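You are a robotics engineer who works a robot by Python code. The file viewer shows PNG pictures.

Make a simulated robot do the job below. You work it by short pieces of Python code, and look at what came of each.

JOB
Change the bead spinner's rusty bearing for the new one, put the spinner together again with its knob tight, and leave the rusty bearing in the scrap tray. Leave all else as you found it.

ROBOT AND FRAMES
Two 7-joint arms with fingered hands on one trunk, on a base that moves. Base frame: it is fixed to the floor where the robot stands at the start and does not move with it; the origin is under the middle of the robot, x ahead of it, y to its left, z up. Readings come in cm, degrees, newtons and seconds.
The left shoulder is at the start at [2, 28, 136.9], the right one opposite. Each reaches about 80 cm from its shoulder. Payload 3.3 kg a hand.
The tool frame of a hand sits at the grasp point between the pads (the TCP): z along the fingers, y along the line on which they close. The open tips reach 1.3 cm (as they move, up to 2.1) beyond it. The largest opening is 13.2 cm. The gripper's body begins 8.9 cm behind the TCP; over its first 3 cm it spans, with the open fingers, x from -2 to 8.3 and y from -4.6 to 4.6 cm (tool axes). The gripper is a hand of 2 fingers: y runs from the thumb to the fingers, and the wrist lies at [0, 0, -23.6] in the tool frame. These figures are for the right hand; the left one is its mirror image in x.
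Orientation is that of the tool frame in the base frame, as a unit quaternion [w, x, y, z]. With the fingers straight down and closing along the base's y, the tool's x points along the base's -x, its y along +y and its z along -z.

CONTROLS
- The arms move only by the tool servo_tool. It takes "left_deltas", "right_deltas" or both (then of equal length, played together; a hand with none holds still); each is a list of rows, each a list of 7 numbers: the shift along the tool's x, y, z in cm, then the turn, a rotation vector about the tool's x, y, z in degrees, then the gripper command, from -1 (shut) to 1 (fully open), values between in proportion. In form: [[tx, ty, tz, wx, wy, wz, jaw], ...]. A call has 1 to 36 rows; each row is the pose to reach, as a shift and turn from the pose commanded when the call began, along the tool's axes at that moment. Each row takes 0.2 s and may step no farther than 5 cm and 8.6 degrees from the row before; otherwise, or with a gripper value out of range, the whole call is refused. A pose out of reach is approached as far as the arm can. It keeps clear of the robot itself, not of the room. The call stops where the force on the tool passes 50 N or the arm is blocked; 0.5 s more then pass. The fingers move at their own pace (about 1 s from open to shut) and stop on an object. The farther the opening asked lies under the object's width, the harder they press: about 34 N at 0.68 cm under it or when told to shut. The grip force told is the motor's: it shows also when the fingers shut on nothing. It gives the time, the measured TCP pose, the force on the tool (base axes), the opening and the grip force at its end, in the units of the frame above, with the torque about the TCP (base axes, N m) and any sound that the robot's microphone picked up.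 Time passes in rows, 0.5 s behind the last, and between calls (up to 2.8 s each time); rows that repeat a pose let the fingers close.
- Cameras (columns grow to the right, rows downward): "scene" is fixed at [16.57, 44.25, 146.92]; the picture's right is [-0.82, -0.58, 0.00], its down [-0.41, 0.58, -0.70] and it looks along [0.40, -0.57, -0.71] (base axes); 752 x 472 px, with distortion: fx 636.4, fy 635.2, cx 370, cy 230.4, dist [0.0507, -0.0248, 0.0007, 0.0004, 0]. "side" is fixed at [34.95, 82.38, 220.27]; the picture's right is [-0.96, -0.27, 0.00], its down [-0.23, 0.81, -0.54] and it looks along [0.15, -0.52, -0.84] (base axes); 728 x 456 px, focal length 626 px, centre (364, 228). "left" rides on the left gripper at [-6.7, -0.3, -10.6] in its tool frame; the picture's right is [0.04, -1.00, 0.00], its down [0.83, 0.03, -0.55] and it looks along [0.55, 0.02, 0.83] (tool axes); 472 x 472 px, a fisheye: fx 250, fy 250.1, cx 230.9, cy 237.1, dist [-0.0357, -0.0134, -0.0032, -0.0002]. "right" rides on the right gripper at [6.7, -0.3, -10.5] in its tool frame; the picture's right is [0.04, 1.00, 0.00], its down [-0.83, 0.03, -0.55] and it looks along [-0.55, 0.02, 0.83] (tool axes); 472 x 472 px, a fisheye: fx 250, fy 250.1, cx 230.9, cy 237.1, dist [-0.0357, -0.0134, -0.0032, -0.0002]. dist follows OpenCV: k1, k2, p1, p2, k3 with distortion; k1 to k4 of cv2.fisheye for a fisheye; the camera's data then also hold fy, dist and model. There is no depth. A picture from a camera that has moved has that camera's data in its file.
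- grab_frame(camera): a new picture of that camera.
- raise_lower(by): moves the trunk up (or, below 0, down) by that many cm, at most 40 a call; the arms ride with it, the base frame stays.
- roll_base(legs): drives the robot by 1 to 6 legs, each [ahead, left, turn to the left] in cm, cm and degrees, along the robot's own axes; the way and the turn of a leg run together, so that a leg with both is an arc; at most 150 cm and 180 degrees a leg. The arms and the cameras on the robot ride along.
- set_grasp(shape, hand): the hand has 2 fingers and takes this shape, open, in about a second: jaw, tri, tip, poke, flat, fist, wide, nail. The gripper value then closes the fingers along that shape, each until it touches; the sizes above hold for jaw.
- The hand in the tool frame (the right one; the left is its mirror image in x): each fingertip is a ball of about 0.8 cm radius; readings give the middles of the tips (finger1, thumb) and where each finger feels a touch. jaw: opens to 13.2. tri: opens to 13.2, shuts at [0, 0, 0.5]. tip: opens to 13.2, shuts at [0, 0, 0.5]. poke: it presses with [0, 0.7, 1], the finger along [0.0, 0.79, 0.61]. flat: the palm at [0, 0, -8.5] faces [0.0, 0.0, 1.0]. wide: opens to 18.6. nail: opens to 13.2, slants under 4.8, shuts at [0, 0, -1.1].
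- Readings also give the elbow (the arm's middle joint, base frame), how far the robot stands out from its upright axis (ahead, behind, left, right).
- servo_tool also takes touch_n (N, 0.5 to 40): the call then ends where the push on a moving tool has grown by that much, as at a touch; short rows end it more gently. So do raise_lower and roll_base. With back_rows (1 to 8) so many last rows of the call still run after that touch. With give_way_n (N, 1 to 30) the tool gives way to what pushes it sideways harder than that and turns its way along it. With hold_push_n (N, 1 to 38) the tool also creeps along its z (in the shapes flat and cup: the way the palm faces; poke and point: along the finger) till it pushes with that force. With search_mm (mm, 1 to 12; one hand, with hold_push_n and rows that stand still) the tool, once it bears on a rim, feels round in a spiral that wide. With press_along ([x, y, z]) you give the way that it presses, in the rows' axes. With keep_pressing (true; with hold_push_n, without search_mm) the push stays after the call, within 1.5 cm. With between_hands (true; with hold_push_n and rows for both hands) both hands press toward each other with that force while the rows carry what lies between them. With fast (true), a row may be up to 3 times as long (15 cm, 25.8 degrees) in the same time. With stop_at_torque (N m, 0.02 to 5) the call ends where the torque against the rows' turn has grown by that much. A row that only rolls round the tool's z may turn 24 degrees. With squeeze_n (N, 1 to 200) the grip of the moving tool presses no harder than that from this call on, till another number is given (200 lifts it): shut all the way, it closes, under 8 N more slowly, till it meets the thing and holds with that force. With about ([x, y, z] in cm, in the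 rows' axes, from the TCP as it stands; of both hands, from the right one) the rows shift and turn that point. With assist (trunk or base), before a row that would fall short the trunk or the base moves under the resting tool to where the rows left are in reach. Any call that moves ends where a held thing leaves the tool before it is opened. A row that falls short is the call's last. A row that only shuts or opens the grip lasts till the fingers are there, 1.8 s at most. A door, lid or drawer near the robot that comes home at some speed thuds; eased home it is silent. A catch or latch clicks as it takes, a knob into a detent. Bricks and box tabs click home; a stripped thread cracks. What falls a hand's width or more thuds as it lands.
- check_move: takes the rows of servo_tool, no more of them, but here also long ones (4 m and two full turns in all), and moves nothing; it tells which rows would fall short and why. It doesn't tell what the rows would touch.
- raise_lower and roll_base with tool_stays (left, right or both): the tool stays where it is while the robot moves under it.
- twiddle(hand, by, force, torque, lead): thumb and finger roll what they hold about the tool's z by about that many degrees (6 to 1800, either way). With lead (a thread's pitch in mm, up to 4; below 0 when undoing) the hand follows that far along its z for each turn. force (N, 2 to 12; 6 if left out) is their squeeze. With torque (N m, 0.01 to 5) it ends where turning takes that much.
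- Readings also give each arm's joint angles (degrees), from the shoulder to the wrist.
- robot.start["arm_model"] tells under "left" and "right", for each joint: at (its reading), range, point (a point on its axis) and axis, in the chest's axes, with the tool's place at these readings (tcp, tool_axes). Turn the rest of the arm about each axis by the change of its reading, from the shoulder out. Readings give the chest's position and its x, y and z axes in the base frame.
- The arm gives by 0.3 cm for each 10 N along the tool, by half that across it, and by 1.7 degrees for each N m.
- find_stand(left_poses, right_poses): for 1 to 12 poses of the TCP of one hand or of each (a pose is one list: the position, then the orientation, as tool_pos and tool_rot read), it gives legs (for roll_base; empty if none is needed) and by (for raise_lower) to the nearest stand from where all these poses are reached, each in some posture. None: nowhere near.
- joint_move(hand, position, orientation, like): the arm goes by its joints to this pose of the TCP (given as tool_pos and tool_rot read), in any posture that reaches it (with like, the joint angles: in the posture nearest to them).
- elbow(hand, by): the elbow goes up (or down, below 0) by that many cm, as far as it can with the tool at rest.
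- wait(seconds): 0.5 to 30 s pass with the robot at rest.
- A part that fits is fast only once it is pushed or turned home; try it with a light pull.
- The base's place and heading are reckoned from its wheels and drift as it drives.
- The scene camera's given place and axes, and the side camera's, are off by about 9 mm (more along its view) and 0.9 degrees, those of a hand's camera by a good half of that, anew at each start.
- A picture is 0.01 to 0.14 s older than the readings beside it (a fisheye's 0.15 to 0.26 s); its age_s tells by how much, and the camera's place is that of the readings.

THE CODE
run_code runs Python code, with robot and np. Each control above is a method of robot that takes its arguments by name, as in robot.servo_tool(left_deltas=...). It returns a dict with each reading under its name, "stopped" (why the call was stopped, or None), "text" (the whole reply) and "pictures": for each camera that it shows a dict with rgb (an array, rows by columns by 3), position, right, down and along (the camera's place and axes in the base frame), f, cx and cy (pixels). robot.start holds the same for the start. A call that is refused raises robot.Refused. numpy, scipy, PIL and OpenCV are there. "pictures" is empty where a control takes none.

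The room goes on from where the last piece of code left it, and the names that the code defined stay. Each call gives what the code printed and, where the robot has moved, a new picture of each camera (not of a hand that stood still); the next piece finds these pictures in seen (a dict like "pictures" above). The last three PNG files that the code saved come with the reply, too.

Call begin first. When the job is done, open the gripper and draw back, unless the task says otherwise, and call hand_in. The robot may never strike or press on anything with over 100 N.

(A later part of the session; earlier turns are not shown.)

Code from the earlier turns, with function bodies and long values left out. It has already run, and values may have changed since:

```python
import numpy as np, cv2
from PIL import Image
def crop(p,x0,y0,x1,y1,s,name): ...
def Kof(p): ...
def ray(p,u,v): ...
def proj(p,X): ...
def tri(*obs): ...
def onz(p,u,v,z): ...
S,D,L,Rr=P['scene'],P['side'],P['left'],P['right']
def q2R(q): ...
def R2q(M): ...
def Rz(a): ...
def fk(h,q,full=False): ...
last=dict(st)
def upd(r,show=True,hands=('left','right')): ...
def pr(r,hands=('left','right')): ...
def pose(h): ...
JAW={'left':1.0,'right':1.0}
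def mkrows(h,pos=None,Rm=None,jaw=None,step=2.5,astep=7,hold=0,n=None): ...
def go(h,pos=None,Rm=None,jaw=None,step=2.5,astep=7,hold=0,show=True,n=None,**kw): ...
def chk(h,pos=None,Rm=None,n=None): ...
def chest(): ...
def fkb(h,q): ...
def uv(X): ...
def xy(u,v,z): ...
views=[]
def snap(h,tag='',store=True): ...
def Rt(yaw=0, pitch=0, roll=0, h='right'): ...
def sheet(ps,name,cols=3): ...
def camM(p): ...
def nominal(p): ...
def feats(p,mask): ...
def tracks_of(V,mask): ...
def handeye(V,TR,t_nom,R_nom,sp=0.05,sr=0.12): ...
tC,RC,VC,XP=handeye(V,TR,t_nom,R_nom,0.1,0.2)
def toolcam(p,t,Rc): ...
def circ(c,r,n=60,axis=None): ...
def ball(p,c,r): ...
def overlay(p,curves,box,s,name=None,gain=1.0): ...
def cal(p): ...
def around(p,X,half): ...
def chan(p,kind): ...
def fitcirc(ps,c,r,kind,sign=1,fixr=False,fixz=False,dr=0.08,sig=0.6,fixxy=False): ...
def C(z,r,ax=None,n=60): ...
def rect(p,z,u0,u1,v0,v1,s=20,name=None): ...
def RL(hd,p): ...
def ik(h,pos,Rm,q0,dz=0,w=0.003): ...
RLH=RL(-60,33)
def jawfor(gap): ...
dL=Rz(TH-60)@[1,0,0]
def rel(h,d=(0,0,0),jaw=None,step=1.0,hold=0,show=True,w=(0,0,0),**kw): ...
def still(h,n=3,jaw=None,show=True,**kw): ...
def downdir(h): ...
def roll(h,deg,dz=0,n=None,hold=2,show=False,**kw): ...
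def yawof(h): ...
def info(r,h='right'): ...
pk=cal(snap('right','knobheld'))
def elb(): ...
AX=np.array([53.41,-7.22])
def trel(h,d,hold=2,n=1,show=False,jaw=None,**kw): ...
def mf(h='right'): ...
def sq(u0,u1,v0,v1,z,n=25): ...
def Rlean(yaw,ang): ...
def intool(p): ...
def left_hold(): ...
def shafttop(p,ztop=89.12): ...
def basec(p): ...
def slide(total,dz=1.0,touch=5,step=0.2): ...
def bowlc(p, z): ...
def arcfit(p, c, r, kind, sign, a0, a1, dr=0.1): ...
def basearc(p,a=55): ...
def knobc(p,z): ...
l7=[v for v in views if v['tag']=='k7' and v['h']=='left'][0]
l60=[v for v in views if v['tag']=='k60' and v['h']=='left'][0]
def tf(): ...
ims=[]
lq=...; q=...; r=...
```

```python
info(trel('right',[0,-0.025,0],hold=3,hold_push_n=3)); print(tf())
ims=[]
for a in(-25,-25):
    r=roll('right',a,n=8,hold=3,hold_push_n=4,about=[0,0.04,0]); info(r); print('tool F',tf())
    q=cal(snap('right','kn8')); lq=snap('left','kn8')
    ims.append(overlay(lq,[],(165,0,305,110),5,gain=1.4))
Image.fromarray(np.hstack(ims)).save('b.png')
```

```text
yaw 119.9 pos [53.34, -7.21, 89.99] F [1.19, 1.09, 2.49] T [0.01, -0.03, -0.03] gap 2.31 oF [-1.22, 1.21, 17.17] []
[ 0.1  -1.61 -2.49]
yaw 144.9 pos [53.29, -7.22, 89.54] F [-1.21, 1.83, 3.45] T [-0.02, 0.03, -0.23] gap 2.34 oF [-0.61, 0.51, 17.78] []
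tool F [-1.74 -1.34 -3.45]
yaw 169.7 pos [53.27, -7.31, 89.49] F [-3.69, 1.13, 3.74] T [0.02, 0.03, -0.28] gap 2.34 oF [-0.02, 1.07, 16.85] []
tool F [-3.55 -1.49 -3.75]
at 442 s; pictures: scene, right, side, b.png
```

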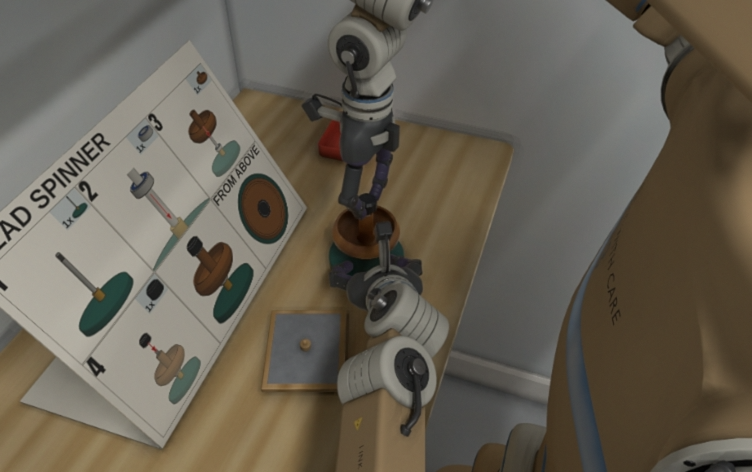

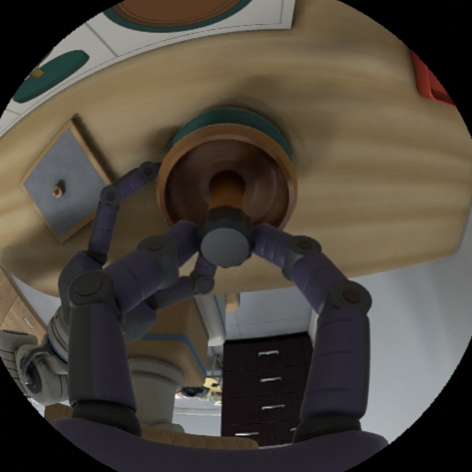

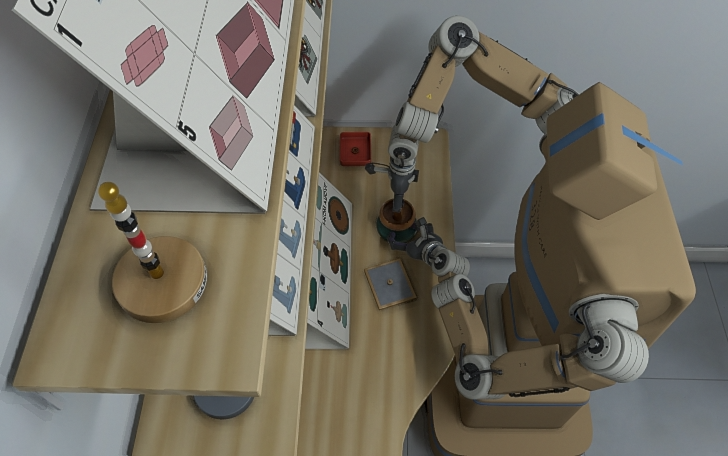

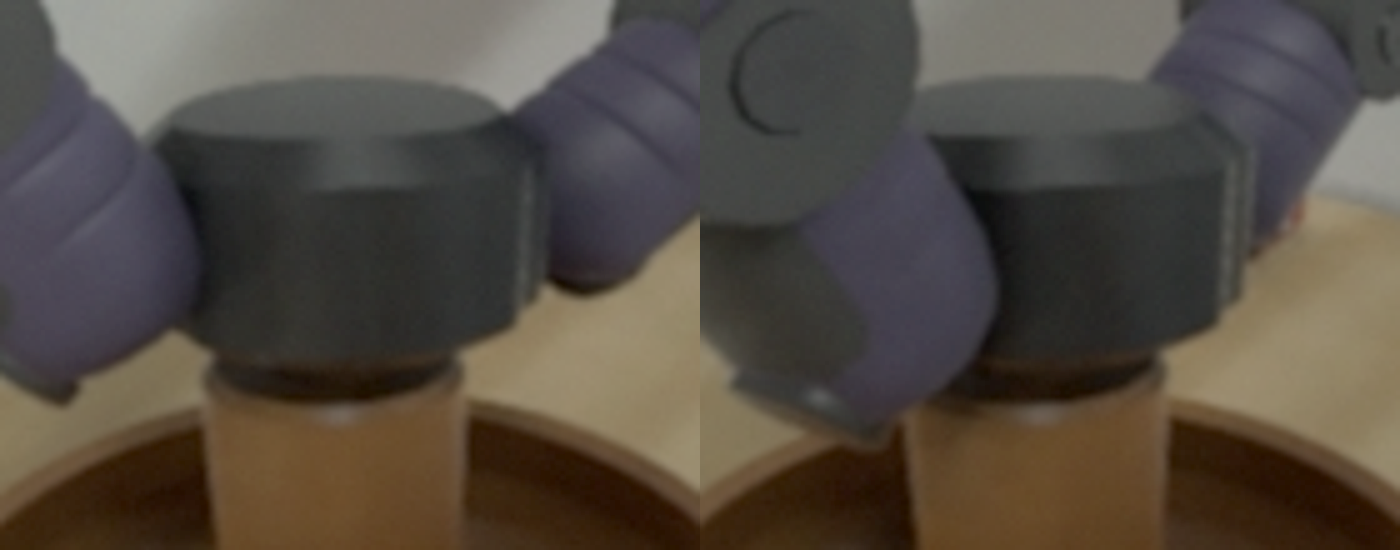

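```python
ims=[]
r=roll('right',10,n=3,hold=2,hold_push_n=3); info(r)
F=mf(); info(rel('right',[np.clip(F[0]*0.025,-.08,.08),np.clip(F[1]*0.025,-.08,.08),0],hold=2,show=False))
for a in(40,40):
    r=roll('right',a,n=6,hold=2,hold_push_n=3,stop_at_torque=0.15); info(r); print('tool F',tf())
    lq=snap('left','kn9'); ims.append(overlay(lq,[],(165,0,305,110),5,gain=1.4))
    if r['stopped']: break
Image.fromarray(np.hstack(ims)).save('b.png')
```

```text
yaw 160.2 pos [53.3, -7.3, 89.49] F [-1.87, 1.86, 2.2] T [0.01, 0.03, 0.03] gap 2.34 oF [-0.02, 1.05, 17.31] []
yaw 160.2 pos [53.3, -7.3, 89.49] F [-0.9, 1.25, 2.64] T [-0.05, 0.0, 0.04] gap 2.34 oF [-0.81, 1.8, 17.18] []
yaw 120.2 pos [53.39, -7.2, 89.5] F [-0.13, 1.57, 2.01] T [0.0, 0.02, 0.01] gap 2.34 oF [-0.88, 0.86, 16.89] []
tool F [-1.17 -1.04 -2.01]
yaw 80.2 pos [53.43, -7.2, 89.46] F [3.36, 1.87, 3.15] T [-0.01, -0.03, 0.03] gap 2.38 oF [-0.91, 1.57, 17.31] []
tool F [-1.5  -3.56 -3.13]
at 448 s; pictures: scene, right, side, b.png
```

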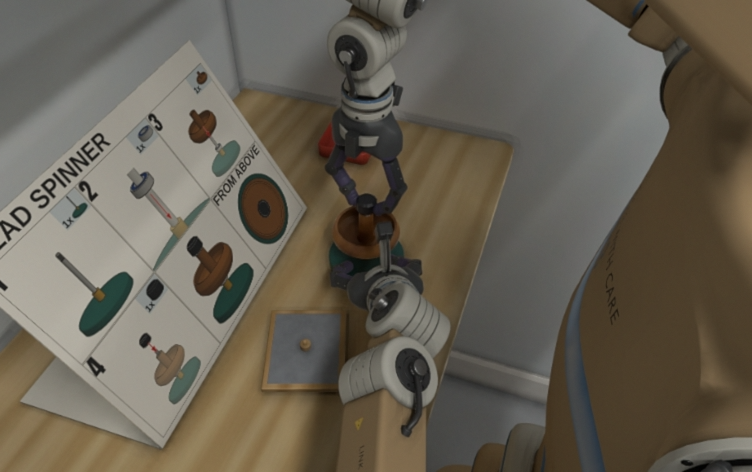

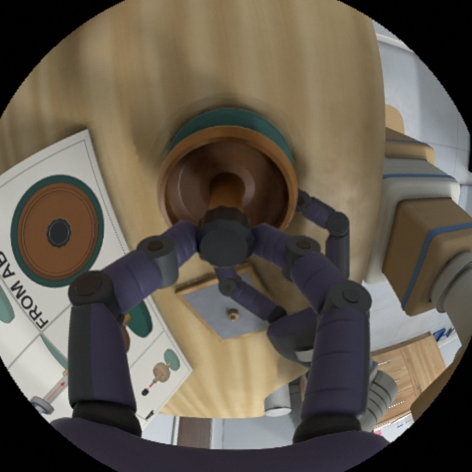

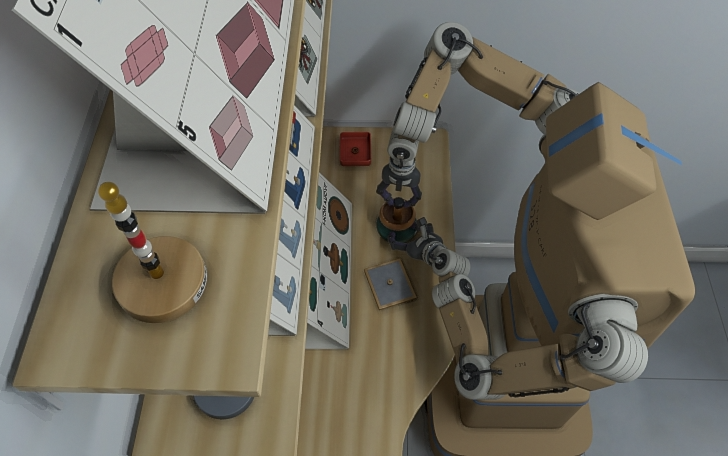

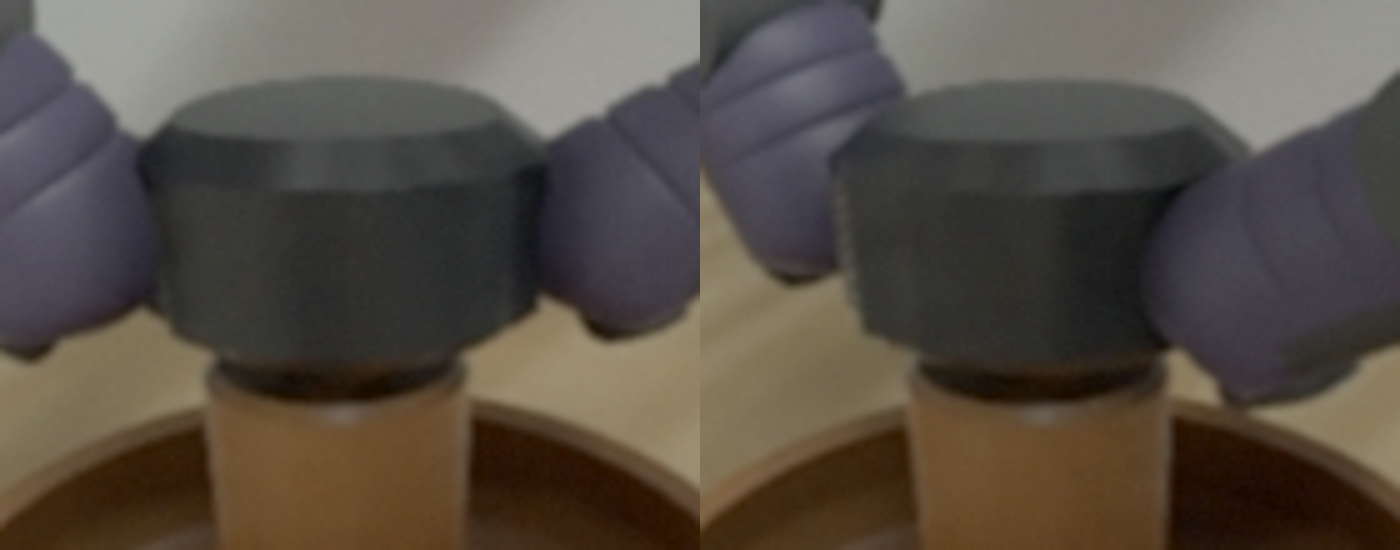

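```python
info(still('right',4,jaw=jawfor(3.4),show=False))
info(roll('right',-40))
info(rel('right',[0,0,0.2],hold=2,show=False))
q=cal(snap('right','kn10')); zt=q['tp'][2]-90.17; c,_,s=knobc(q,zt); print(c,basearc(q,35))
info(trel('right',[np.clip(c[0]+0.02,-.12,.12),np.clip(c[1]-0.03,-.12,.12),0]))
ims=[]
for i in range(2):
    r=upd(robot.twiddle(hand='right',by=360,force=6,lead=1.25,torque=0.1),False); info(r); print(elb())
    ims.append(overlay(snap('left','kn11'),[],(165,0,305,110),5,gain=1.4))
    if 'stopped:' in r['text']: break
Image.fromarray(np.hstack(ims)).save('b.png')
```

```text
yaw 80.3 pos [53.38, -7.35, 89.37] F [0.11, 0.59, 0.41] T [0.0, -0.02, 0.01] gap 3.37 oF [-0.37, 1.68, 17.63] []
yaw 120.1 pos [53.3, -7.17, 89.32] F [-0.06, 0.13, -0.08] T [0.01, 0.02, -0.02] gap 3.37 oF [-1.39, 1.57, 17.62] []
yaw 119.9 pos [53.27, -7.34, 89.57] F [-0.24, -0.18, 0.17] T [-0.03, 0.01, -0.03] gap 3.37 oF [-1.05, 1.15, 17.39] []
[ 0.155 -0.051 -0.6  ] [ 0.138 -0.062]
yaw 119.9 pos [53.46, -7.14, 89.53] F [-0.24, 0.08, -0.16] T [-0.03, -0.02, 0.02] gap 3.37 oF [-1.12, 1.62, 17.3] []
yaw -59.8 pos [53.43, -7.36, 89.47] F [0.16, 0.36, 0.15] T [0.02, 0.01, -0.01] gap 3.44 oF [-0.92, 1.48, 17.75] ['fingers rolled: 360.0', 'strokes: 3']
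[ 39.6 -39.6 121.8]
yaw -60.1 pos [53.31, -7.12, 89.18] F [0.19, -0.19, 0.34] T [-0.03, 0.02, 0.0] gap 3.08 oF [-0.66, 1.61, 17.78] ['fingers rolled: 360.0', 'strokes: 3']
[ 40.1 -39.4 121.4]
at 501 s; pictures: scene, right, side, b.png
```

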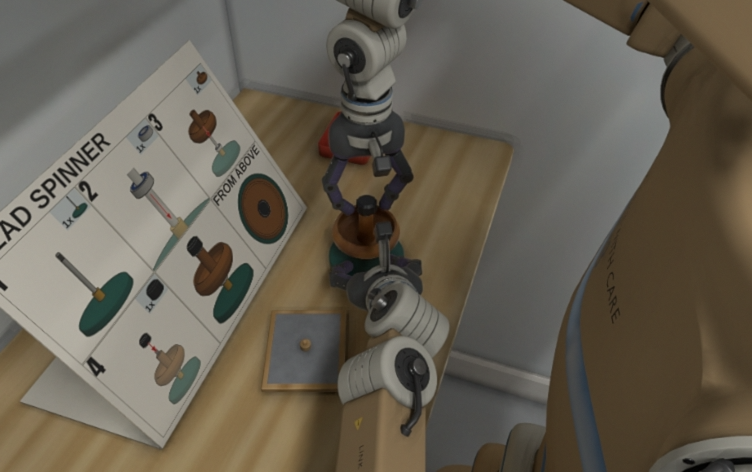

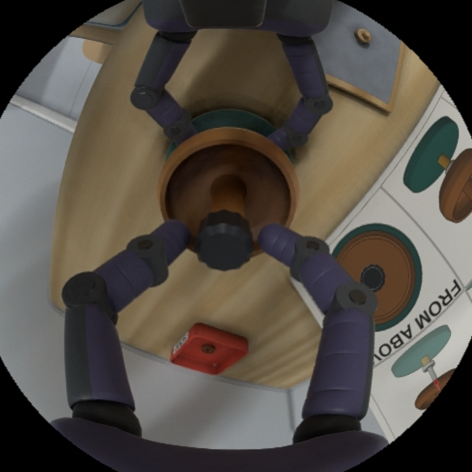

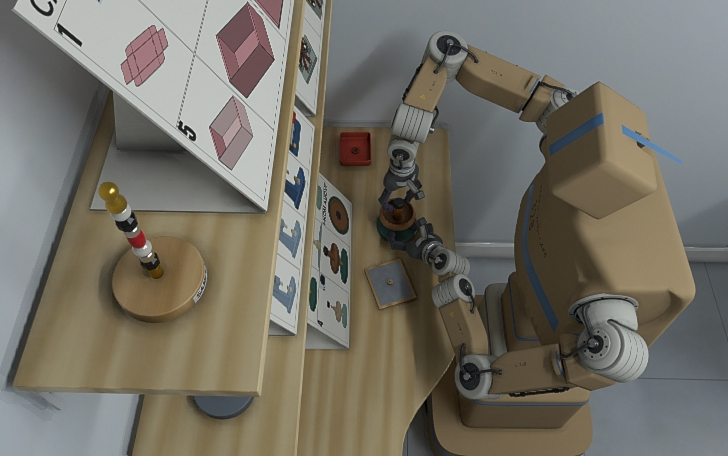

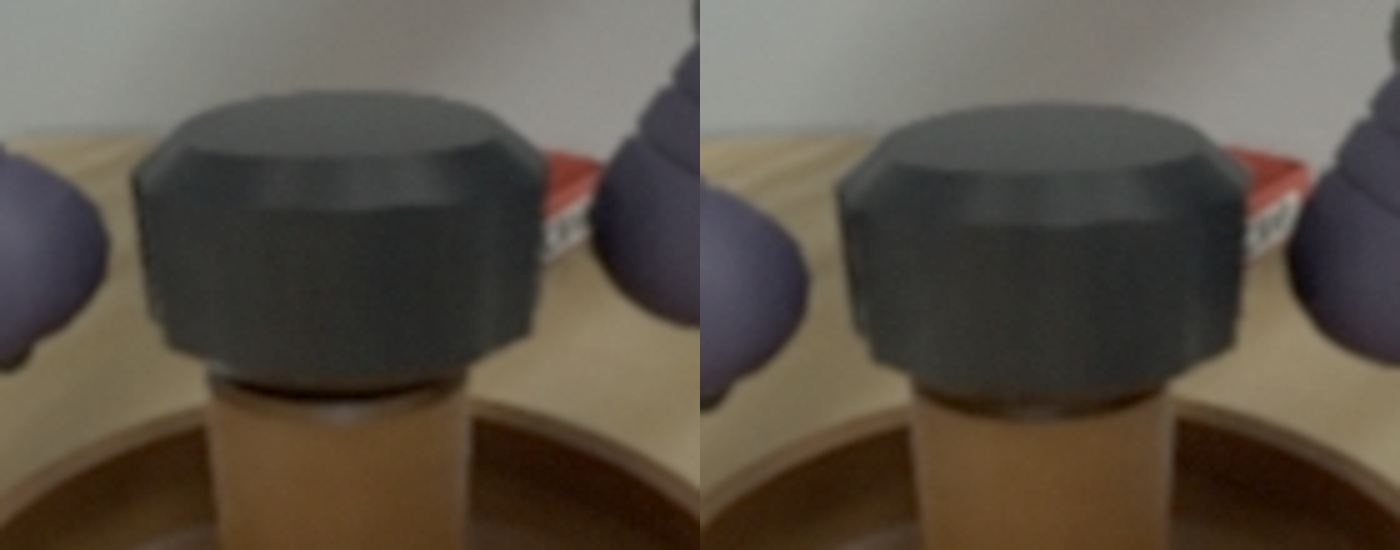

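```python
info(rel('right',[0,0,0.25],hold=2,show=False))
r=upd(robot.twiddle(hand='right',by=400,force=8,lead=1.25,torque=0.1),False); info(r); print(elb(),last['right_joint angles'])
lq=snap('left','kn12'); lk1=[v for v in views if v['tag']=='k1' and v['h']=='left'][0]
Image.fromarray(np.hstack([overlay(p,[],(165,0,305,110),5,gain=1.4) for p in(lk1,lq)])).save('b.png')
```

```text
yaw -60.1 pos [53.24, -7.16, 89.54] F [0.1, -0.21, 0.4] T [-0.03, -0.01, -0.01] gap 3.08 oF [-0.8, 1.34, 17.93] []
yaw 58.7 pos [53.41, -7.22, 89.24] F [0.57, 0.44, -0.04] T [0.02, -0.04, 0.02] gap 3.13 oF [-0.74, 1.44, 17.49] ['fingers rolled: 295.0', 'strokes: 4', 'stopped: the twist at the wrist rose to the torque asked for']
[ 39.8 -39.  122. ] [107.3, 27.9, -101.8, 104.2, -82.8, 12.2, 16.9]
at 537 s; pictures: scene, right, side, b.png
```

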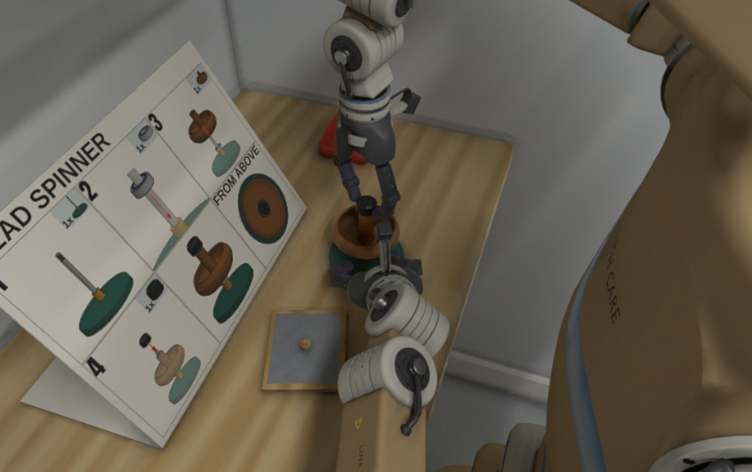

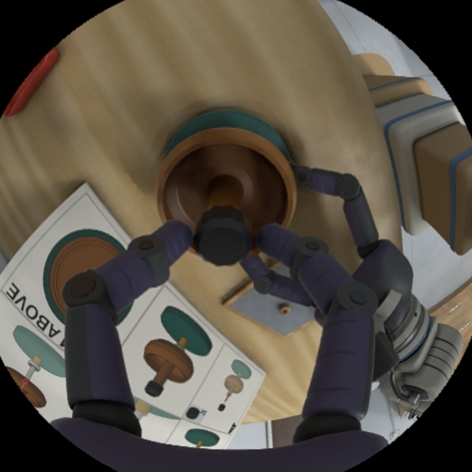

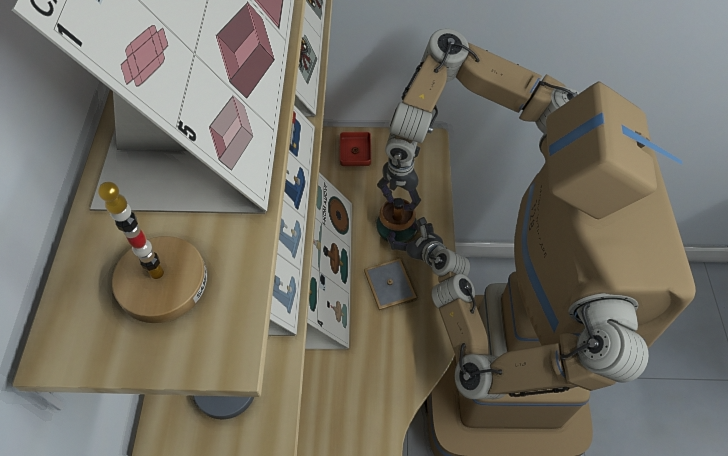

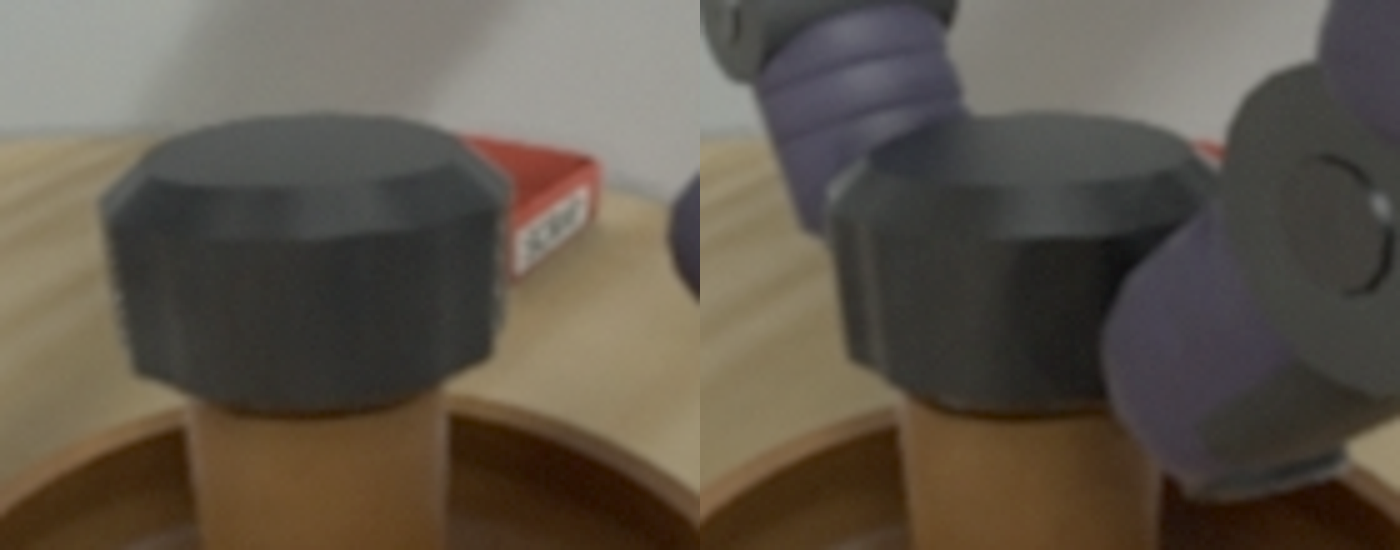

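```python
JAW['right']=jawfor(3.4)
info(still('right',2,show=False))
info(roll('right',-78))
info(rel('right',[0,0,89.4-pose('right')[0][2]],hold=2,show=False))
q=cal(snap('right','kn13')); print(basearc(q,35))
r=still('right',6,jaw=-1,squeeze_n=28,show=False); info(r); print(last.get('right_touch'))
F=mf(); info(rel('right',[np.clip(F[0]*0.02,-.08,.08),np.clip(F[1]*0.02,-.08,.08),0],hold=2,show=False))
log=[]
for i in range(16):
    r=roll('right',2.5); Ts=[r['right_torque'][2]]
    for k in range(2): Ts.append(upd(robot.wait(seconds=0.5),False)['right_torque'][2])
    T=float(np.mean(Ts)); log.append((yawof('right'),T))
    print(yawof('right'),round(T,3),Ts,r['right_mean force'],r['left_mean force'],[l for l in r['text'].split('\n') if not l.startswith(('t:','left_','right_','trunk travel','robot x','stands out','chest ')) and 'joints allow' not in l])
    if T>=0.26: break
lq=snap('left','kn14')
Image.fromarray(np.hstack([overlay(p,[],(165,0,305,110),5,gain=1.4) for p in(lk1,lq)])).save('b.png')
```

```text
yaw 58.7 pos [53.41, -7.21, 89.24] F [-0.35, 0.1, 0.05] T [-0.02, -0.02, 0.01] gap 3.29 oF [-1.51, 1.27, 17.43] []
yaw 136.8 pos [53.54, -7.36, 89.21] F [0.32, 0.27, 0.13] T [0.02, 0.02, 0.01] gap 3.31 oF [-0.37, 1.86, 17.6] []
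yaw 136.7 pos [53.44, -7.25, 89.46] F [0.28, -0.38, -0.12] T [0.0, -0.05, -0.01] gap 3.31 oF [-1.15, 1.35, 17.4] []
[ 0.013 -0.054]
yaw 136.7 pos [53.41, -7.27, 89.35] F [0.41, 0.49, 0.13] T [-0.01, 0.01, -0.04] gap 2.36 oF [-0.73, 1.49, 17.64] []
[[0.02, 1.35, 0.44], [0.01, -1.3, 0.41]]
yaw 136.7 pos [53.4, -7.26, 89.35] F [1.32, -0.01, -0.04] T [-0.01, 0.0, -0.03] gap 2.36 oF [-1.04, 1.0, 17.47] []
134.8 0.103 [0.09, 0.09, 0.13] [2.09, -0.55, 0.25] [-0.94, 1.75, 17.31] []
132.4 0.203 [0.2, 0.2, 0.21] [2.9, -1.35, 0.09] [-1.3, 2.28, 18.02] []
130.4 0.35 [0.35, 0.34, 0.36] [2.75, -1.24, 0.0] [-0.68, 1.95, 18.33] []
at 549 s; pictures: scene, right, side, b.png
```

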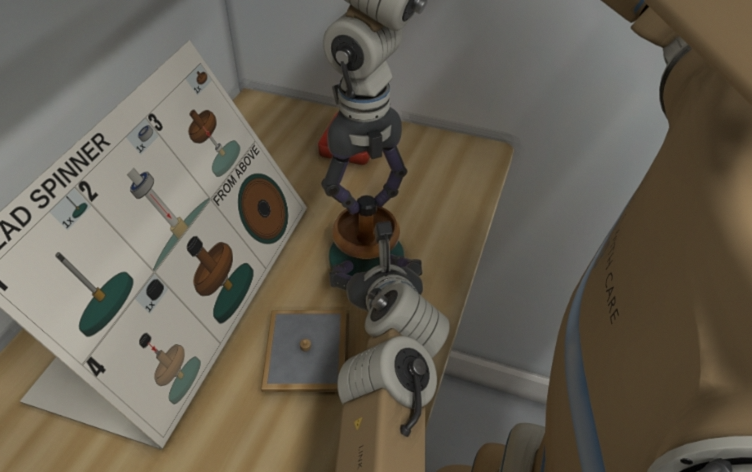

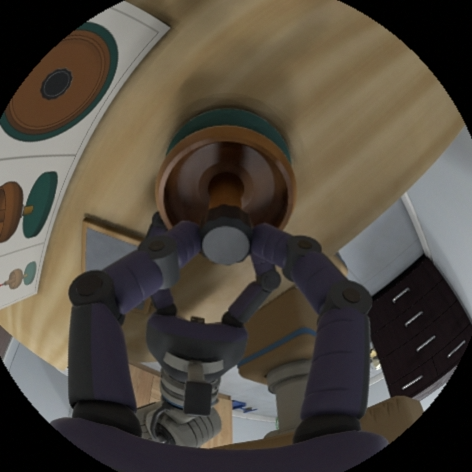

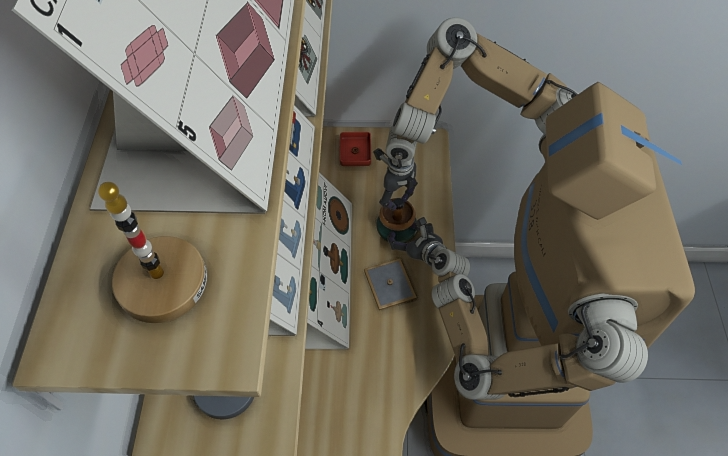

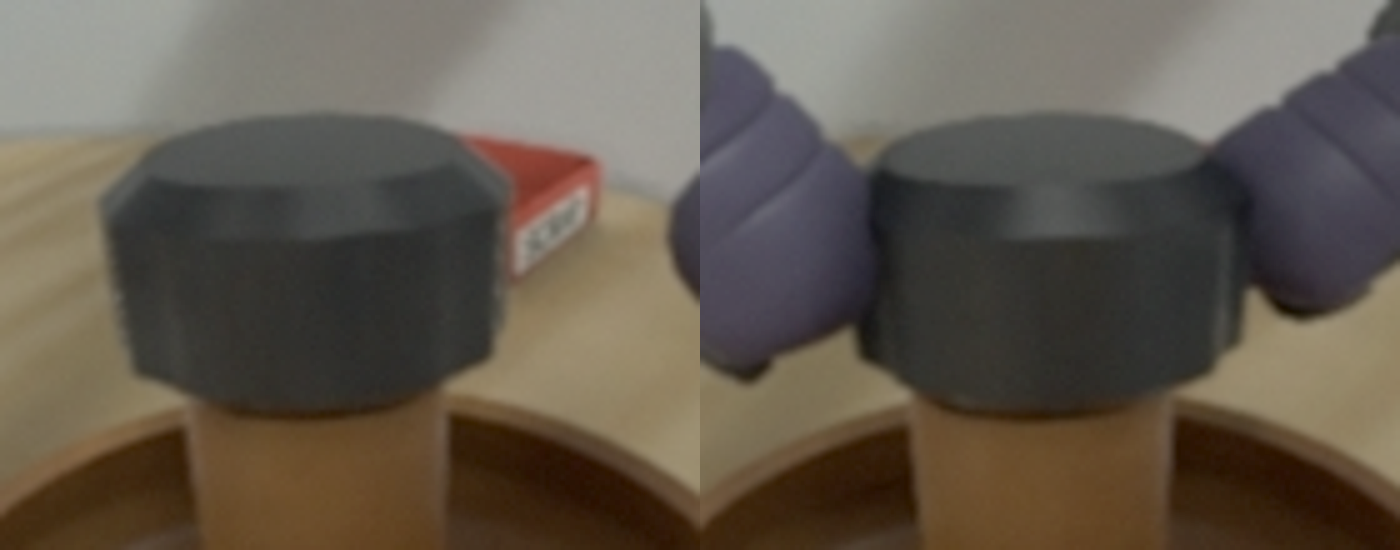

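```python
def tstep(a):
    r=roll('right',a); Ts=[r['right_torque'][2]]
    for k in range(2): Ts.append(upd(robot.wait(seconds=0.5),False)['right_torque'][2])
    T=float(np.mean(Ts))
    print(yawof('right'),round(T,3),r['right_mean force'],[l for l in r['text'].split('\n') if not l.startswith(('t:','left_','right_','trunk travel','robot x','stands out','chest ')) and 'joints allow' not in l])
    return T
for a in(-4,-3,-2,-2,-2,-2): tstep(a)
print('tighten')
for i in range(16):
    T=tstep(4 if i<2 else 1.5)
    if T>=0.3: break
```

```text
133.4 0.103 [2.28, -0.82, 0.2] []
136.2 -0.07 [2.32, -0.15, 0.06] []
138.2 -0.173 [0.26, 1.69, 0.33] []
140.2 -0.203 [1.87, -0.4, -0.23] []
142.1 -0.193 [1.28, -0.58, -0.18] []
143.9 -0.21 [1.88, -0.85, -0.3] []
tighten
140.3 0.057 [2.15, -0.65, -0.02] []
137.0 0.177 [2.15, -1.14, -0.08] []
135.4 0.193 [2.49, -1.01, -0.11] []
133.8 0.22 [2.55, -0.84, 0.14] []
132.7 0.2 [2.6, -1.14, -0.03] []
131.1 0.29 [2.35, -0.56, 0.33] []
129.8 0.347 [2.26, -0.78, -0.15] []
at 572 s; pictures: scene, side
```

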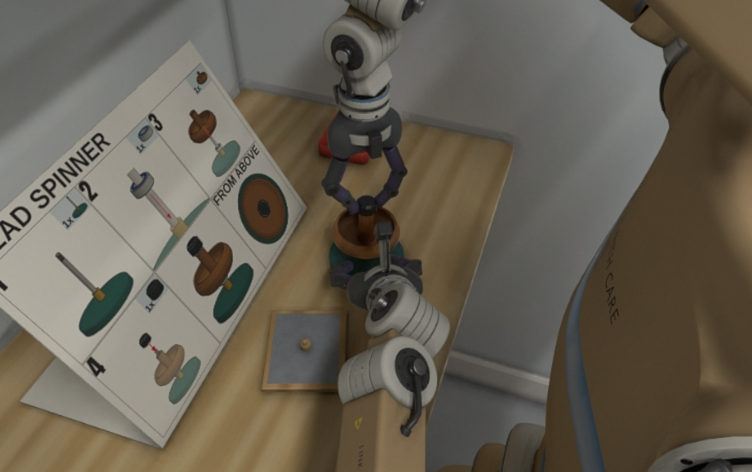

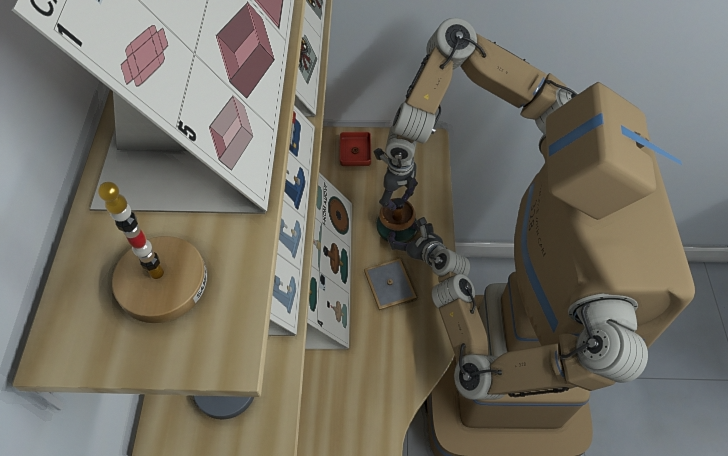

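```python
tstep(-3)
info(still('right',5,jaw=jawfor(4.4),show=False))
info(rel('right',[0,0,8],step=1.0,hold=2,show=False,touch_n=4))
lq=snap('left','final0')
info(rel('left',[0,0,1.0],step=0.25,hold=1,show=False),'left')
info(go('left',np.array([*AX,81.3])-8*dL,RLH,step=0.8,hold=1,show=False,touch_n=4),'left')
info(go('left',np.array([*AX,82.5])-10*dL,RLH,step=1,hold=2,show=False),'left')
lf=snap('left','final1')
info(go('left',xy(38,-3,86),RL(-68,33),step=1.5,hold=1,show=False),'left')
info(go('right',xy(45,-20,99),Rt(0),step=1.5,jaw=1.0,hold=3,show=False)); print(elb())
q=cal(snap('right','final2'))
l4=[v for v in views if v['tag']=='l4' and v['h']=='left'][0]
Image.fromarray(np.hstack([overlay(p,[],(140,10,330,230),3.6,gain=1.4) for p in(l4,lf)])).save('b.png')
Image.fromarray(np.vstack([rect(VC[1],78.3,31,68,-57,12,14),rect(q,78.3,31,68,-57,12,14)])).save('a.png')
```

```text
132.2 0.143 [2.49, -0.44, -0.27] []
yaw 132.0 pos [53.33, -7.24, 89.5] F [0.44, -0.23, -0.37] T [0.03, -0.02, 0.0] gap 4.39 oF [-0.93, 1.56, 17.54] []
yaw 132.0 pos [53.23, -7.27, 97.51] F [0.0, -0.49, -0.04] T [0.02, 0.0, 0.01] gap 4.38 oF [-1.03, 1.18, 17.63] []
yaw -60.1 pos [50.95, -4.63, 80.89] F [-0.4, 0.4, -0.8] T [-0.01, 0.0, 0.01] gap 4.47 oF [0.0, 0.3, 0.7] []
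yaw -60.2 pos [47.83, -1.75, 81.19] F [0.4, 0.2, 0.2] T [0.02, -0.02, 0.01] gap 4.54 oF [0.1, 1.4, 0.2] []
yaw -59.4 pos [46.14, -0.24, 82.43] F [-0.24, 0.54, 0.07] T [-0.01, -0.02, 0.0] gap 4.54 oF [-0.15, 0.51, -0.04] []
yaw -68.3 pos [37.4, 7.91, 86.11] F [-0.5, -0.6, -0.6] T [0.0, 0.02, 0.02] gap 4.54 oF [0.5, -0.3, -0.2] []
yaw -0.0 pos [48.63, -6.88, 98.94] F [-0.16, -0.15, -0.04] T [0.0, -0.01, 0.04] gap 13.1 oF [-0.01, -0.3, -0.33] []
[ 34.8 -38.2 132.9]
at 592 s; pictures: scene, right, left, side, b.png, a.png
```

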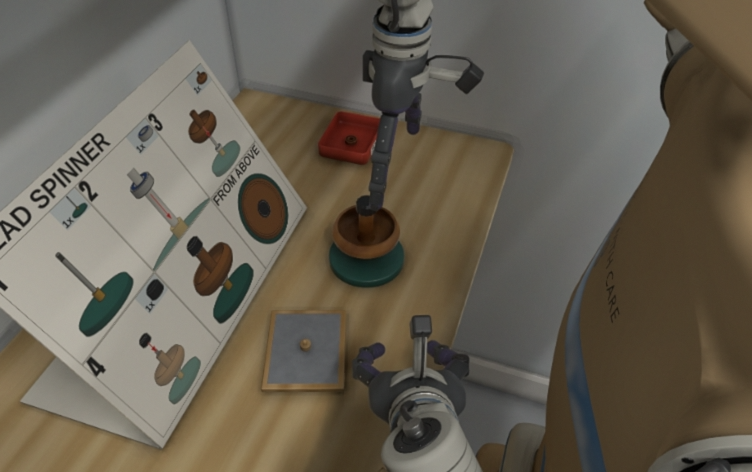

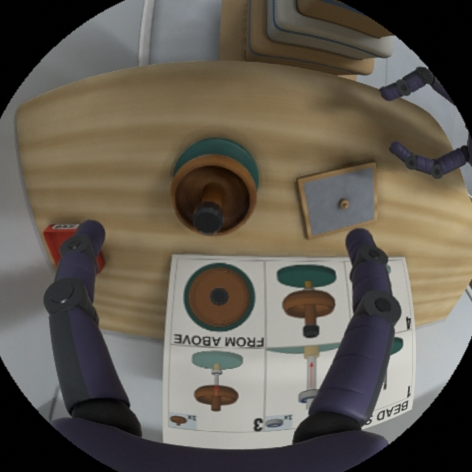

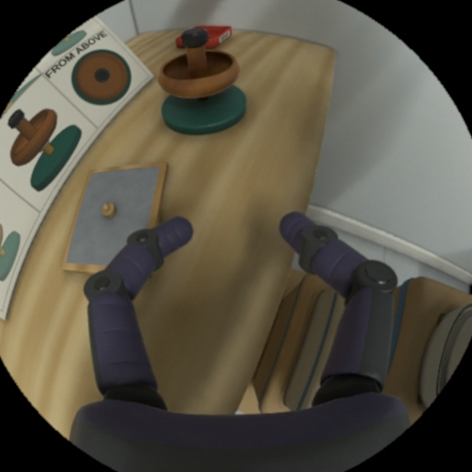

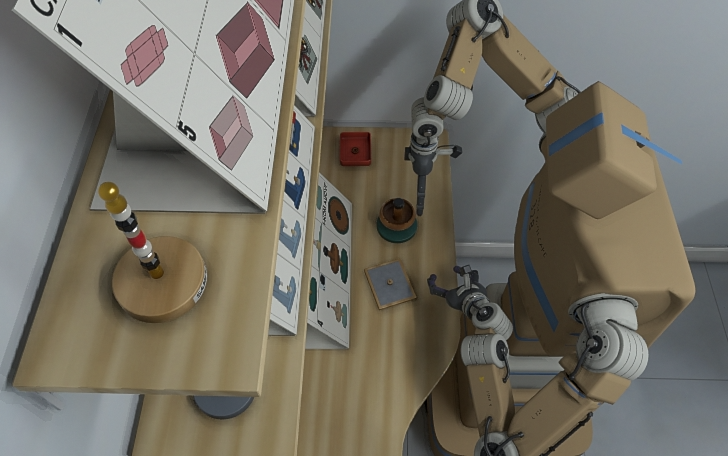

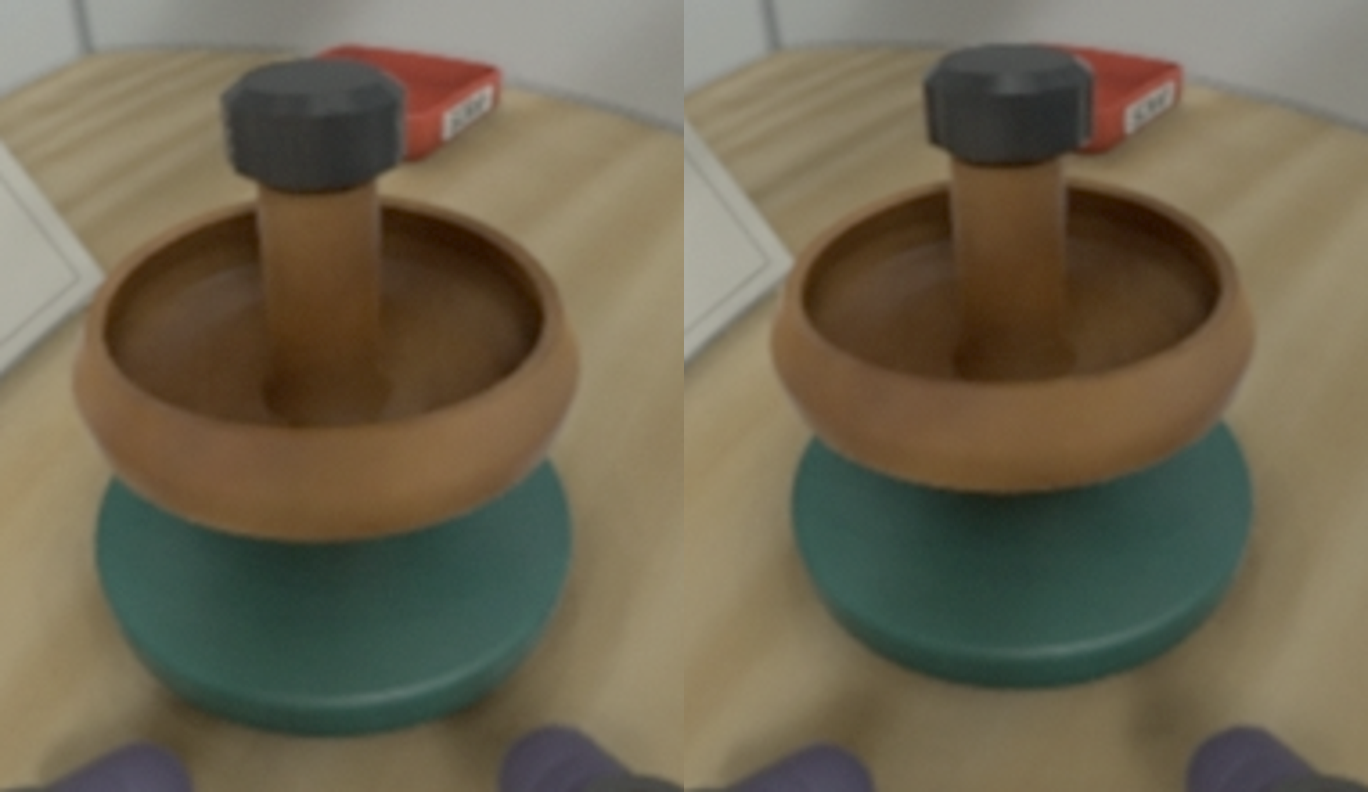

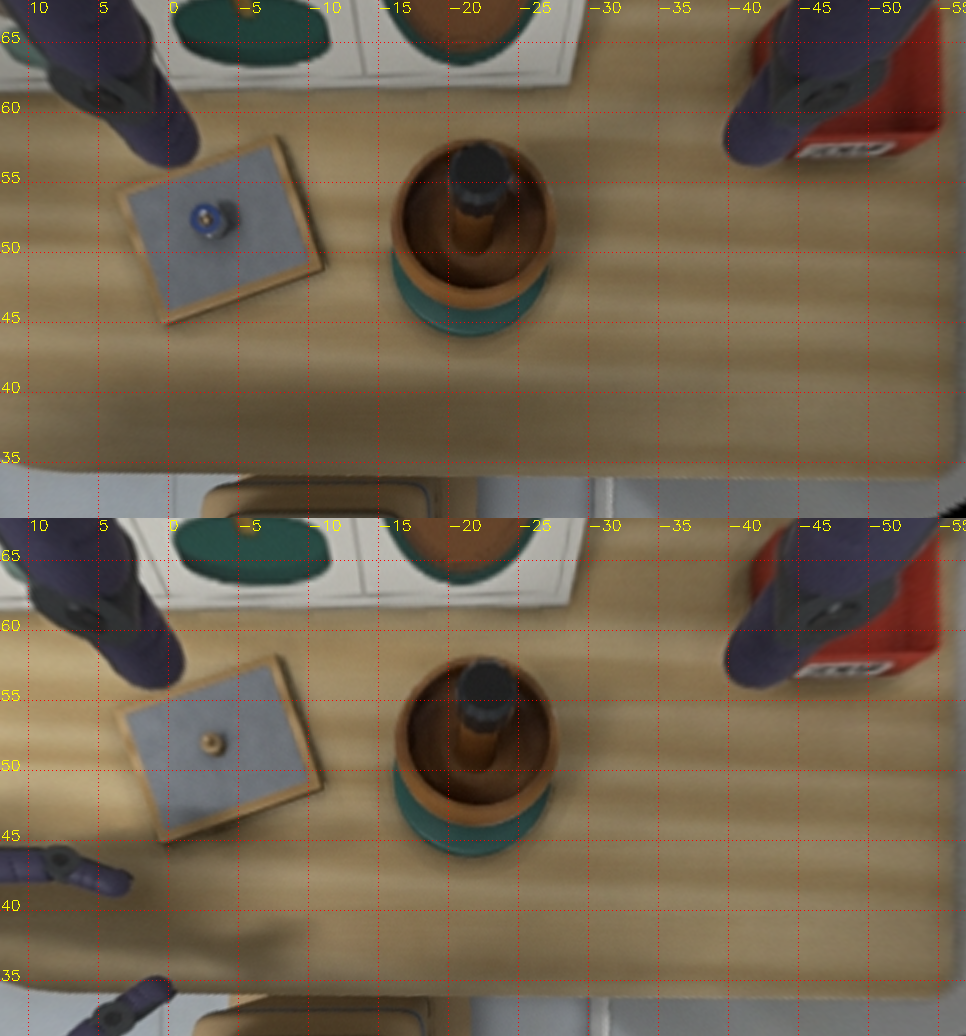

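```python
upd(robot.raise_lower(by=10),False)
upd(robot.roll_base(legs=[[-11,0,0]]),False)
info(still('left',5,jaw=1.0,show=False),'left')
r=upd(robot.wait(seconds=1)); print(last['robot x, y, heading'],elb())
s=robot.grab_frame(camera='scene')['pictures']['scene']
Image.fromarray(np.hstack([overlay(p,[],(250,100,450,400),3) for p in(S,s)])).save('a.png')
```

```text
yaw -68.5 pos [26.77, 4.66, 96.06] F [-0.11, -0.04, 0.17] T [0.02, -0.04, 0.03] gap 13.11 oF [-0.16, 0.21, 0.04] []
t 598.0 stopped: None
  left pos [26.77, 4.66, 96.06] rot [0.428, 0.389, 0.788, -0.211] F [0.4, -0.2, 0.6] T [0.01, 0.0, -0.03] gap 13.11 gf 0.0 q [29.5, 28.8, -59.1, 133.8, -45.3, -45.4, 155.2] elb [4.18, 42.89, 102.95]
  right pos [38.08, -9.74, 108.84] rot [0.003, -0.14, 0.99, 0.0] F [0.2, 0.4, 0.3] T [0.02, -0.02, -0.02] gap 13.1 gf 0.0 q [122.8, 27.8, -99.2, 114.4, -83.7, 27.6, 85.9] elb [34.9, -30.71, 139.59]
  | left_mean force: [-0.15, 0.07, 0.05]
  | right_mean force: [0.16, -0.05, -0.09]
[-0.35, -0.1, 16.0] [ 25.2 -39.1 139.6]
at 598 s; pictures: scene, right, left, side, a.png
```

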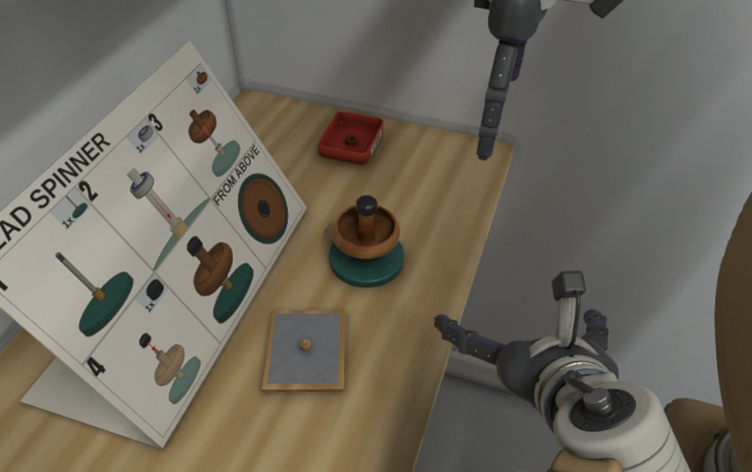

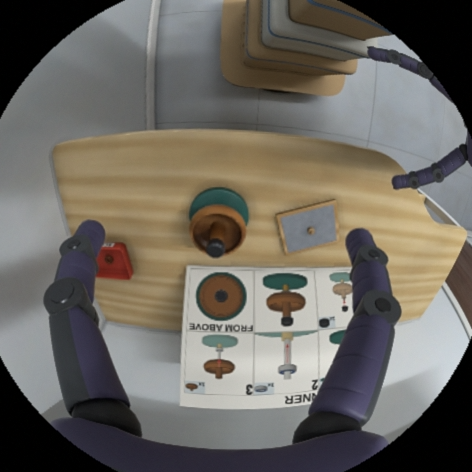

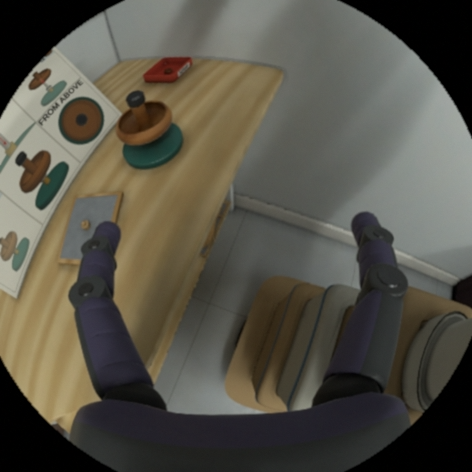

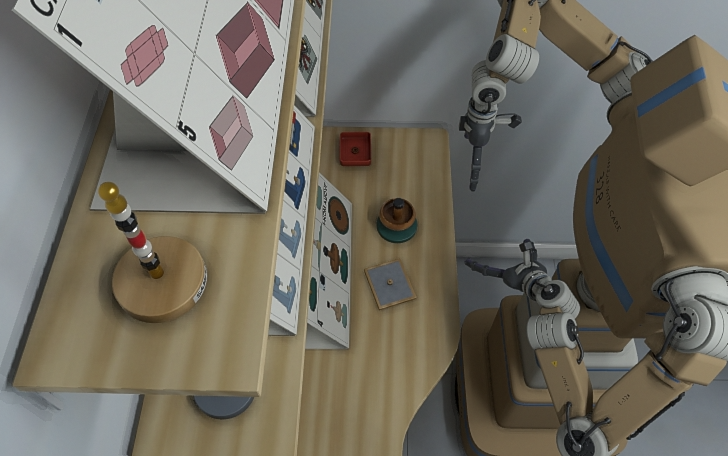

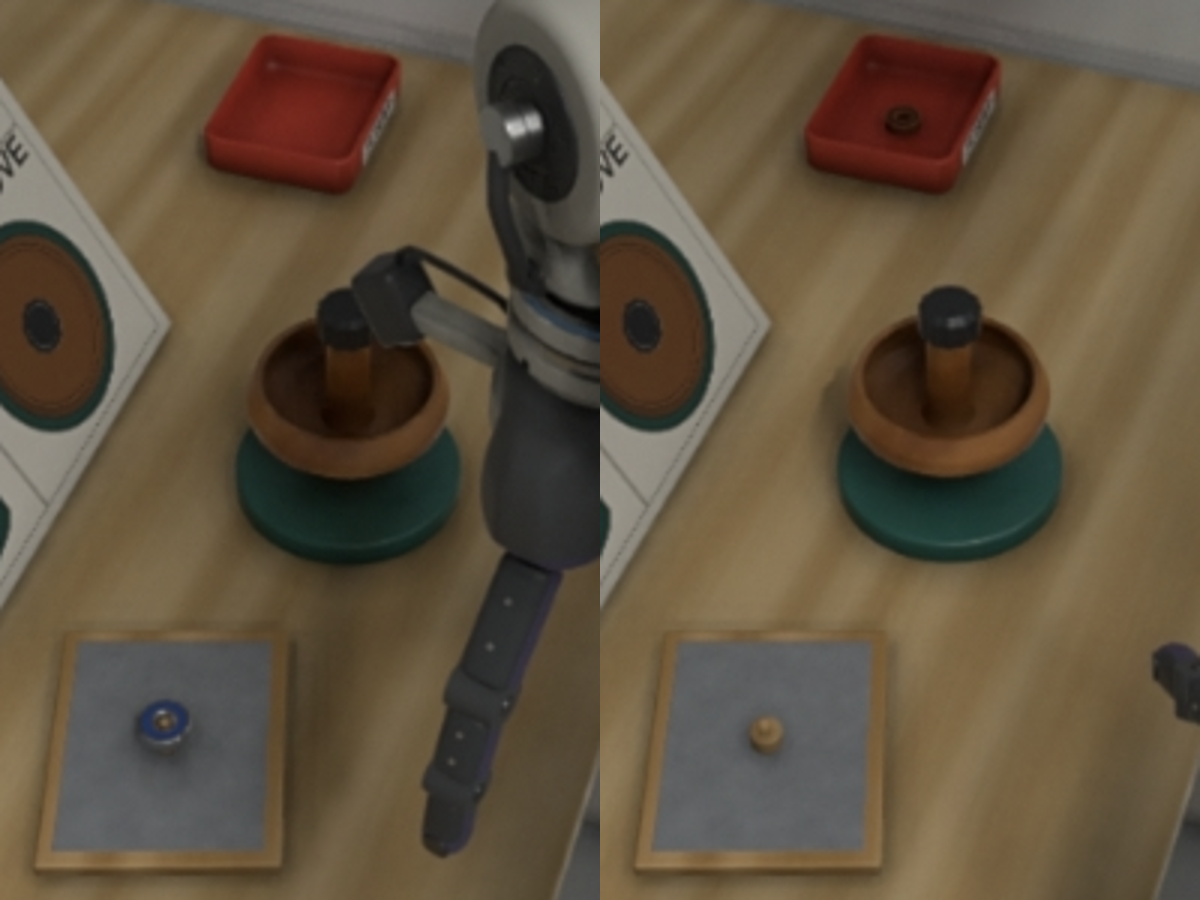

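Request:
hand_in()

```text
Handed in.
```

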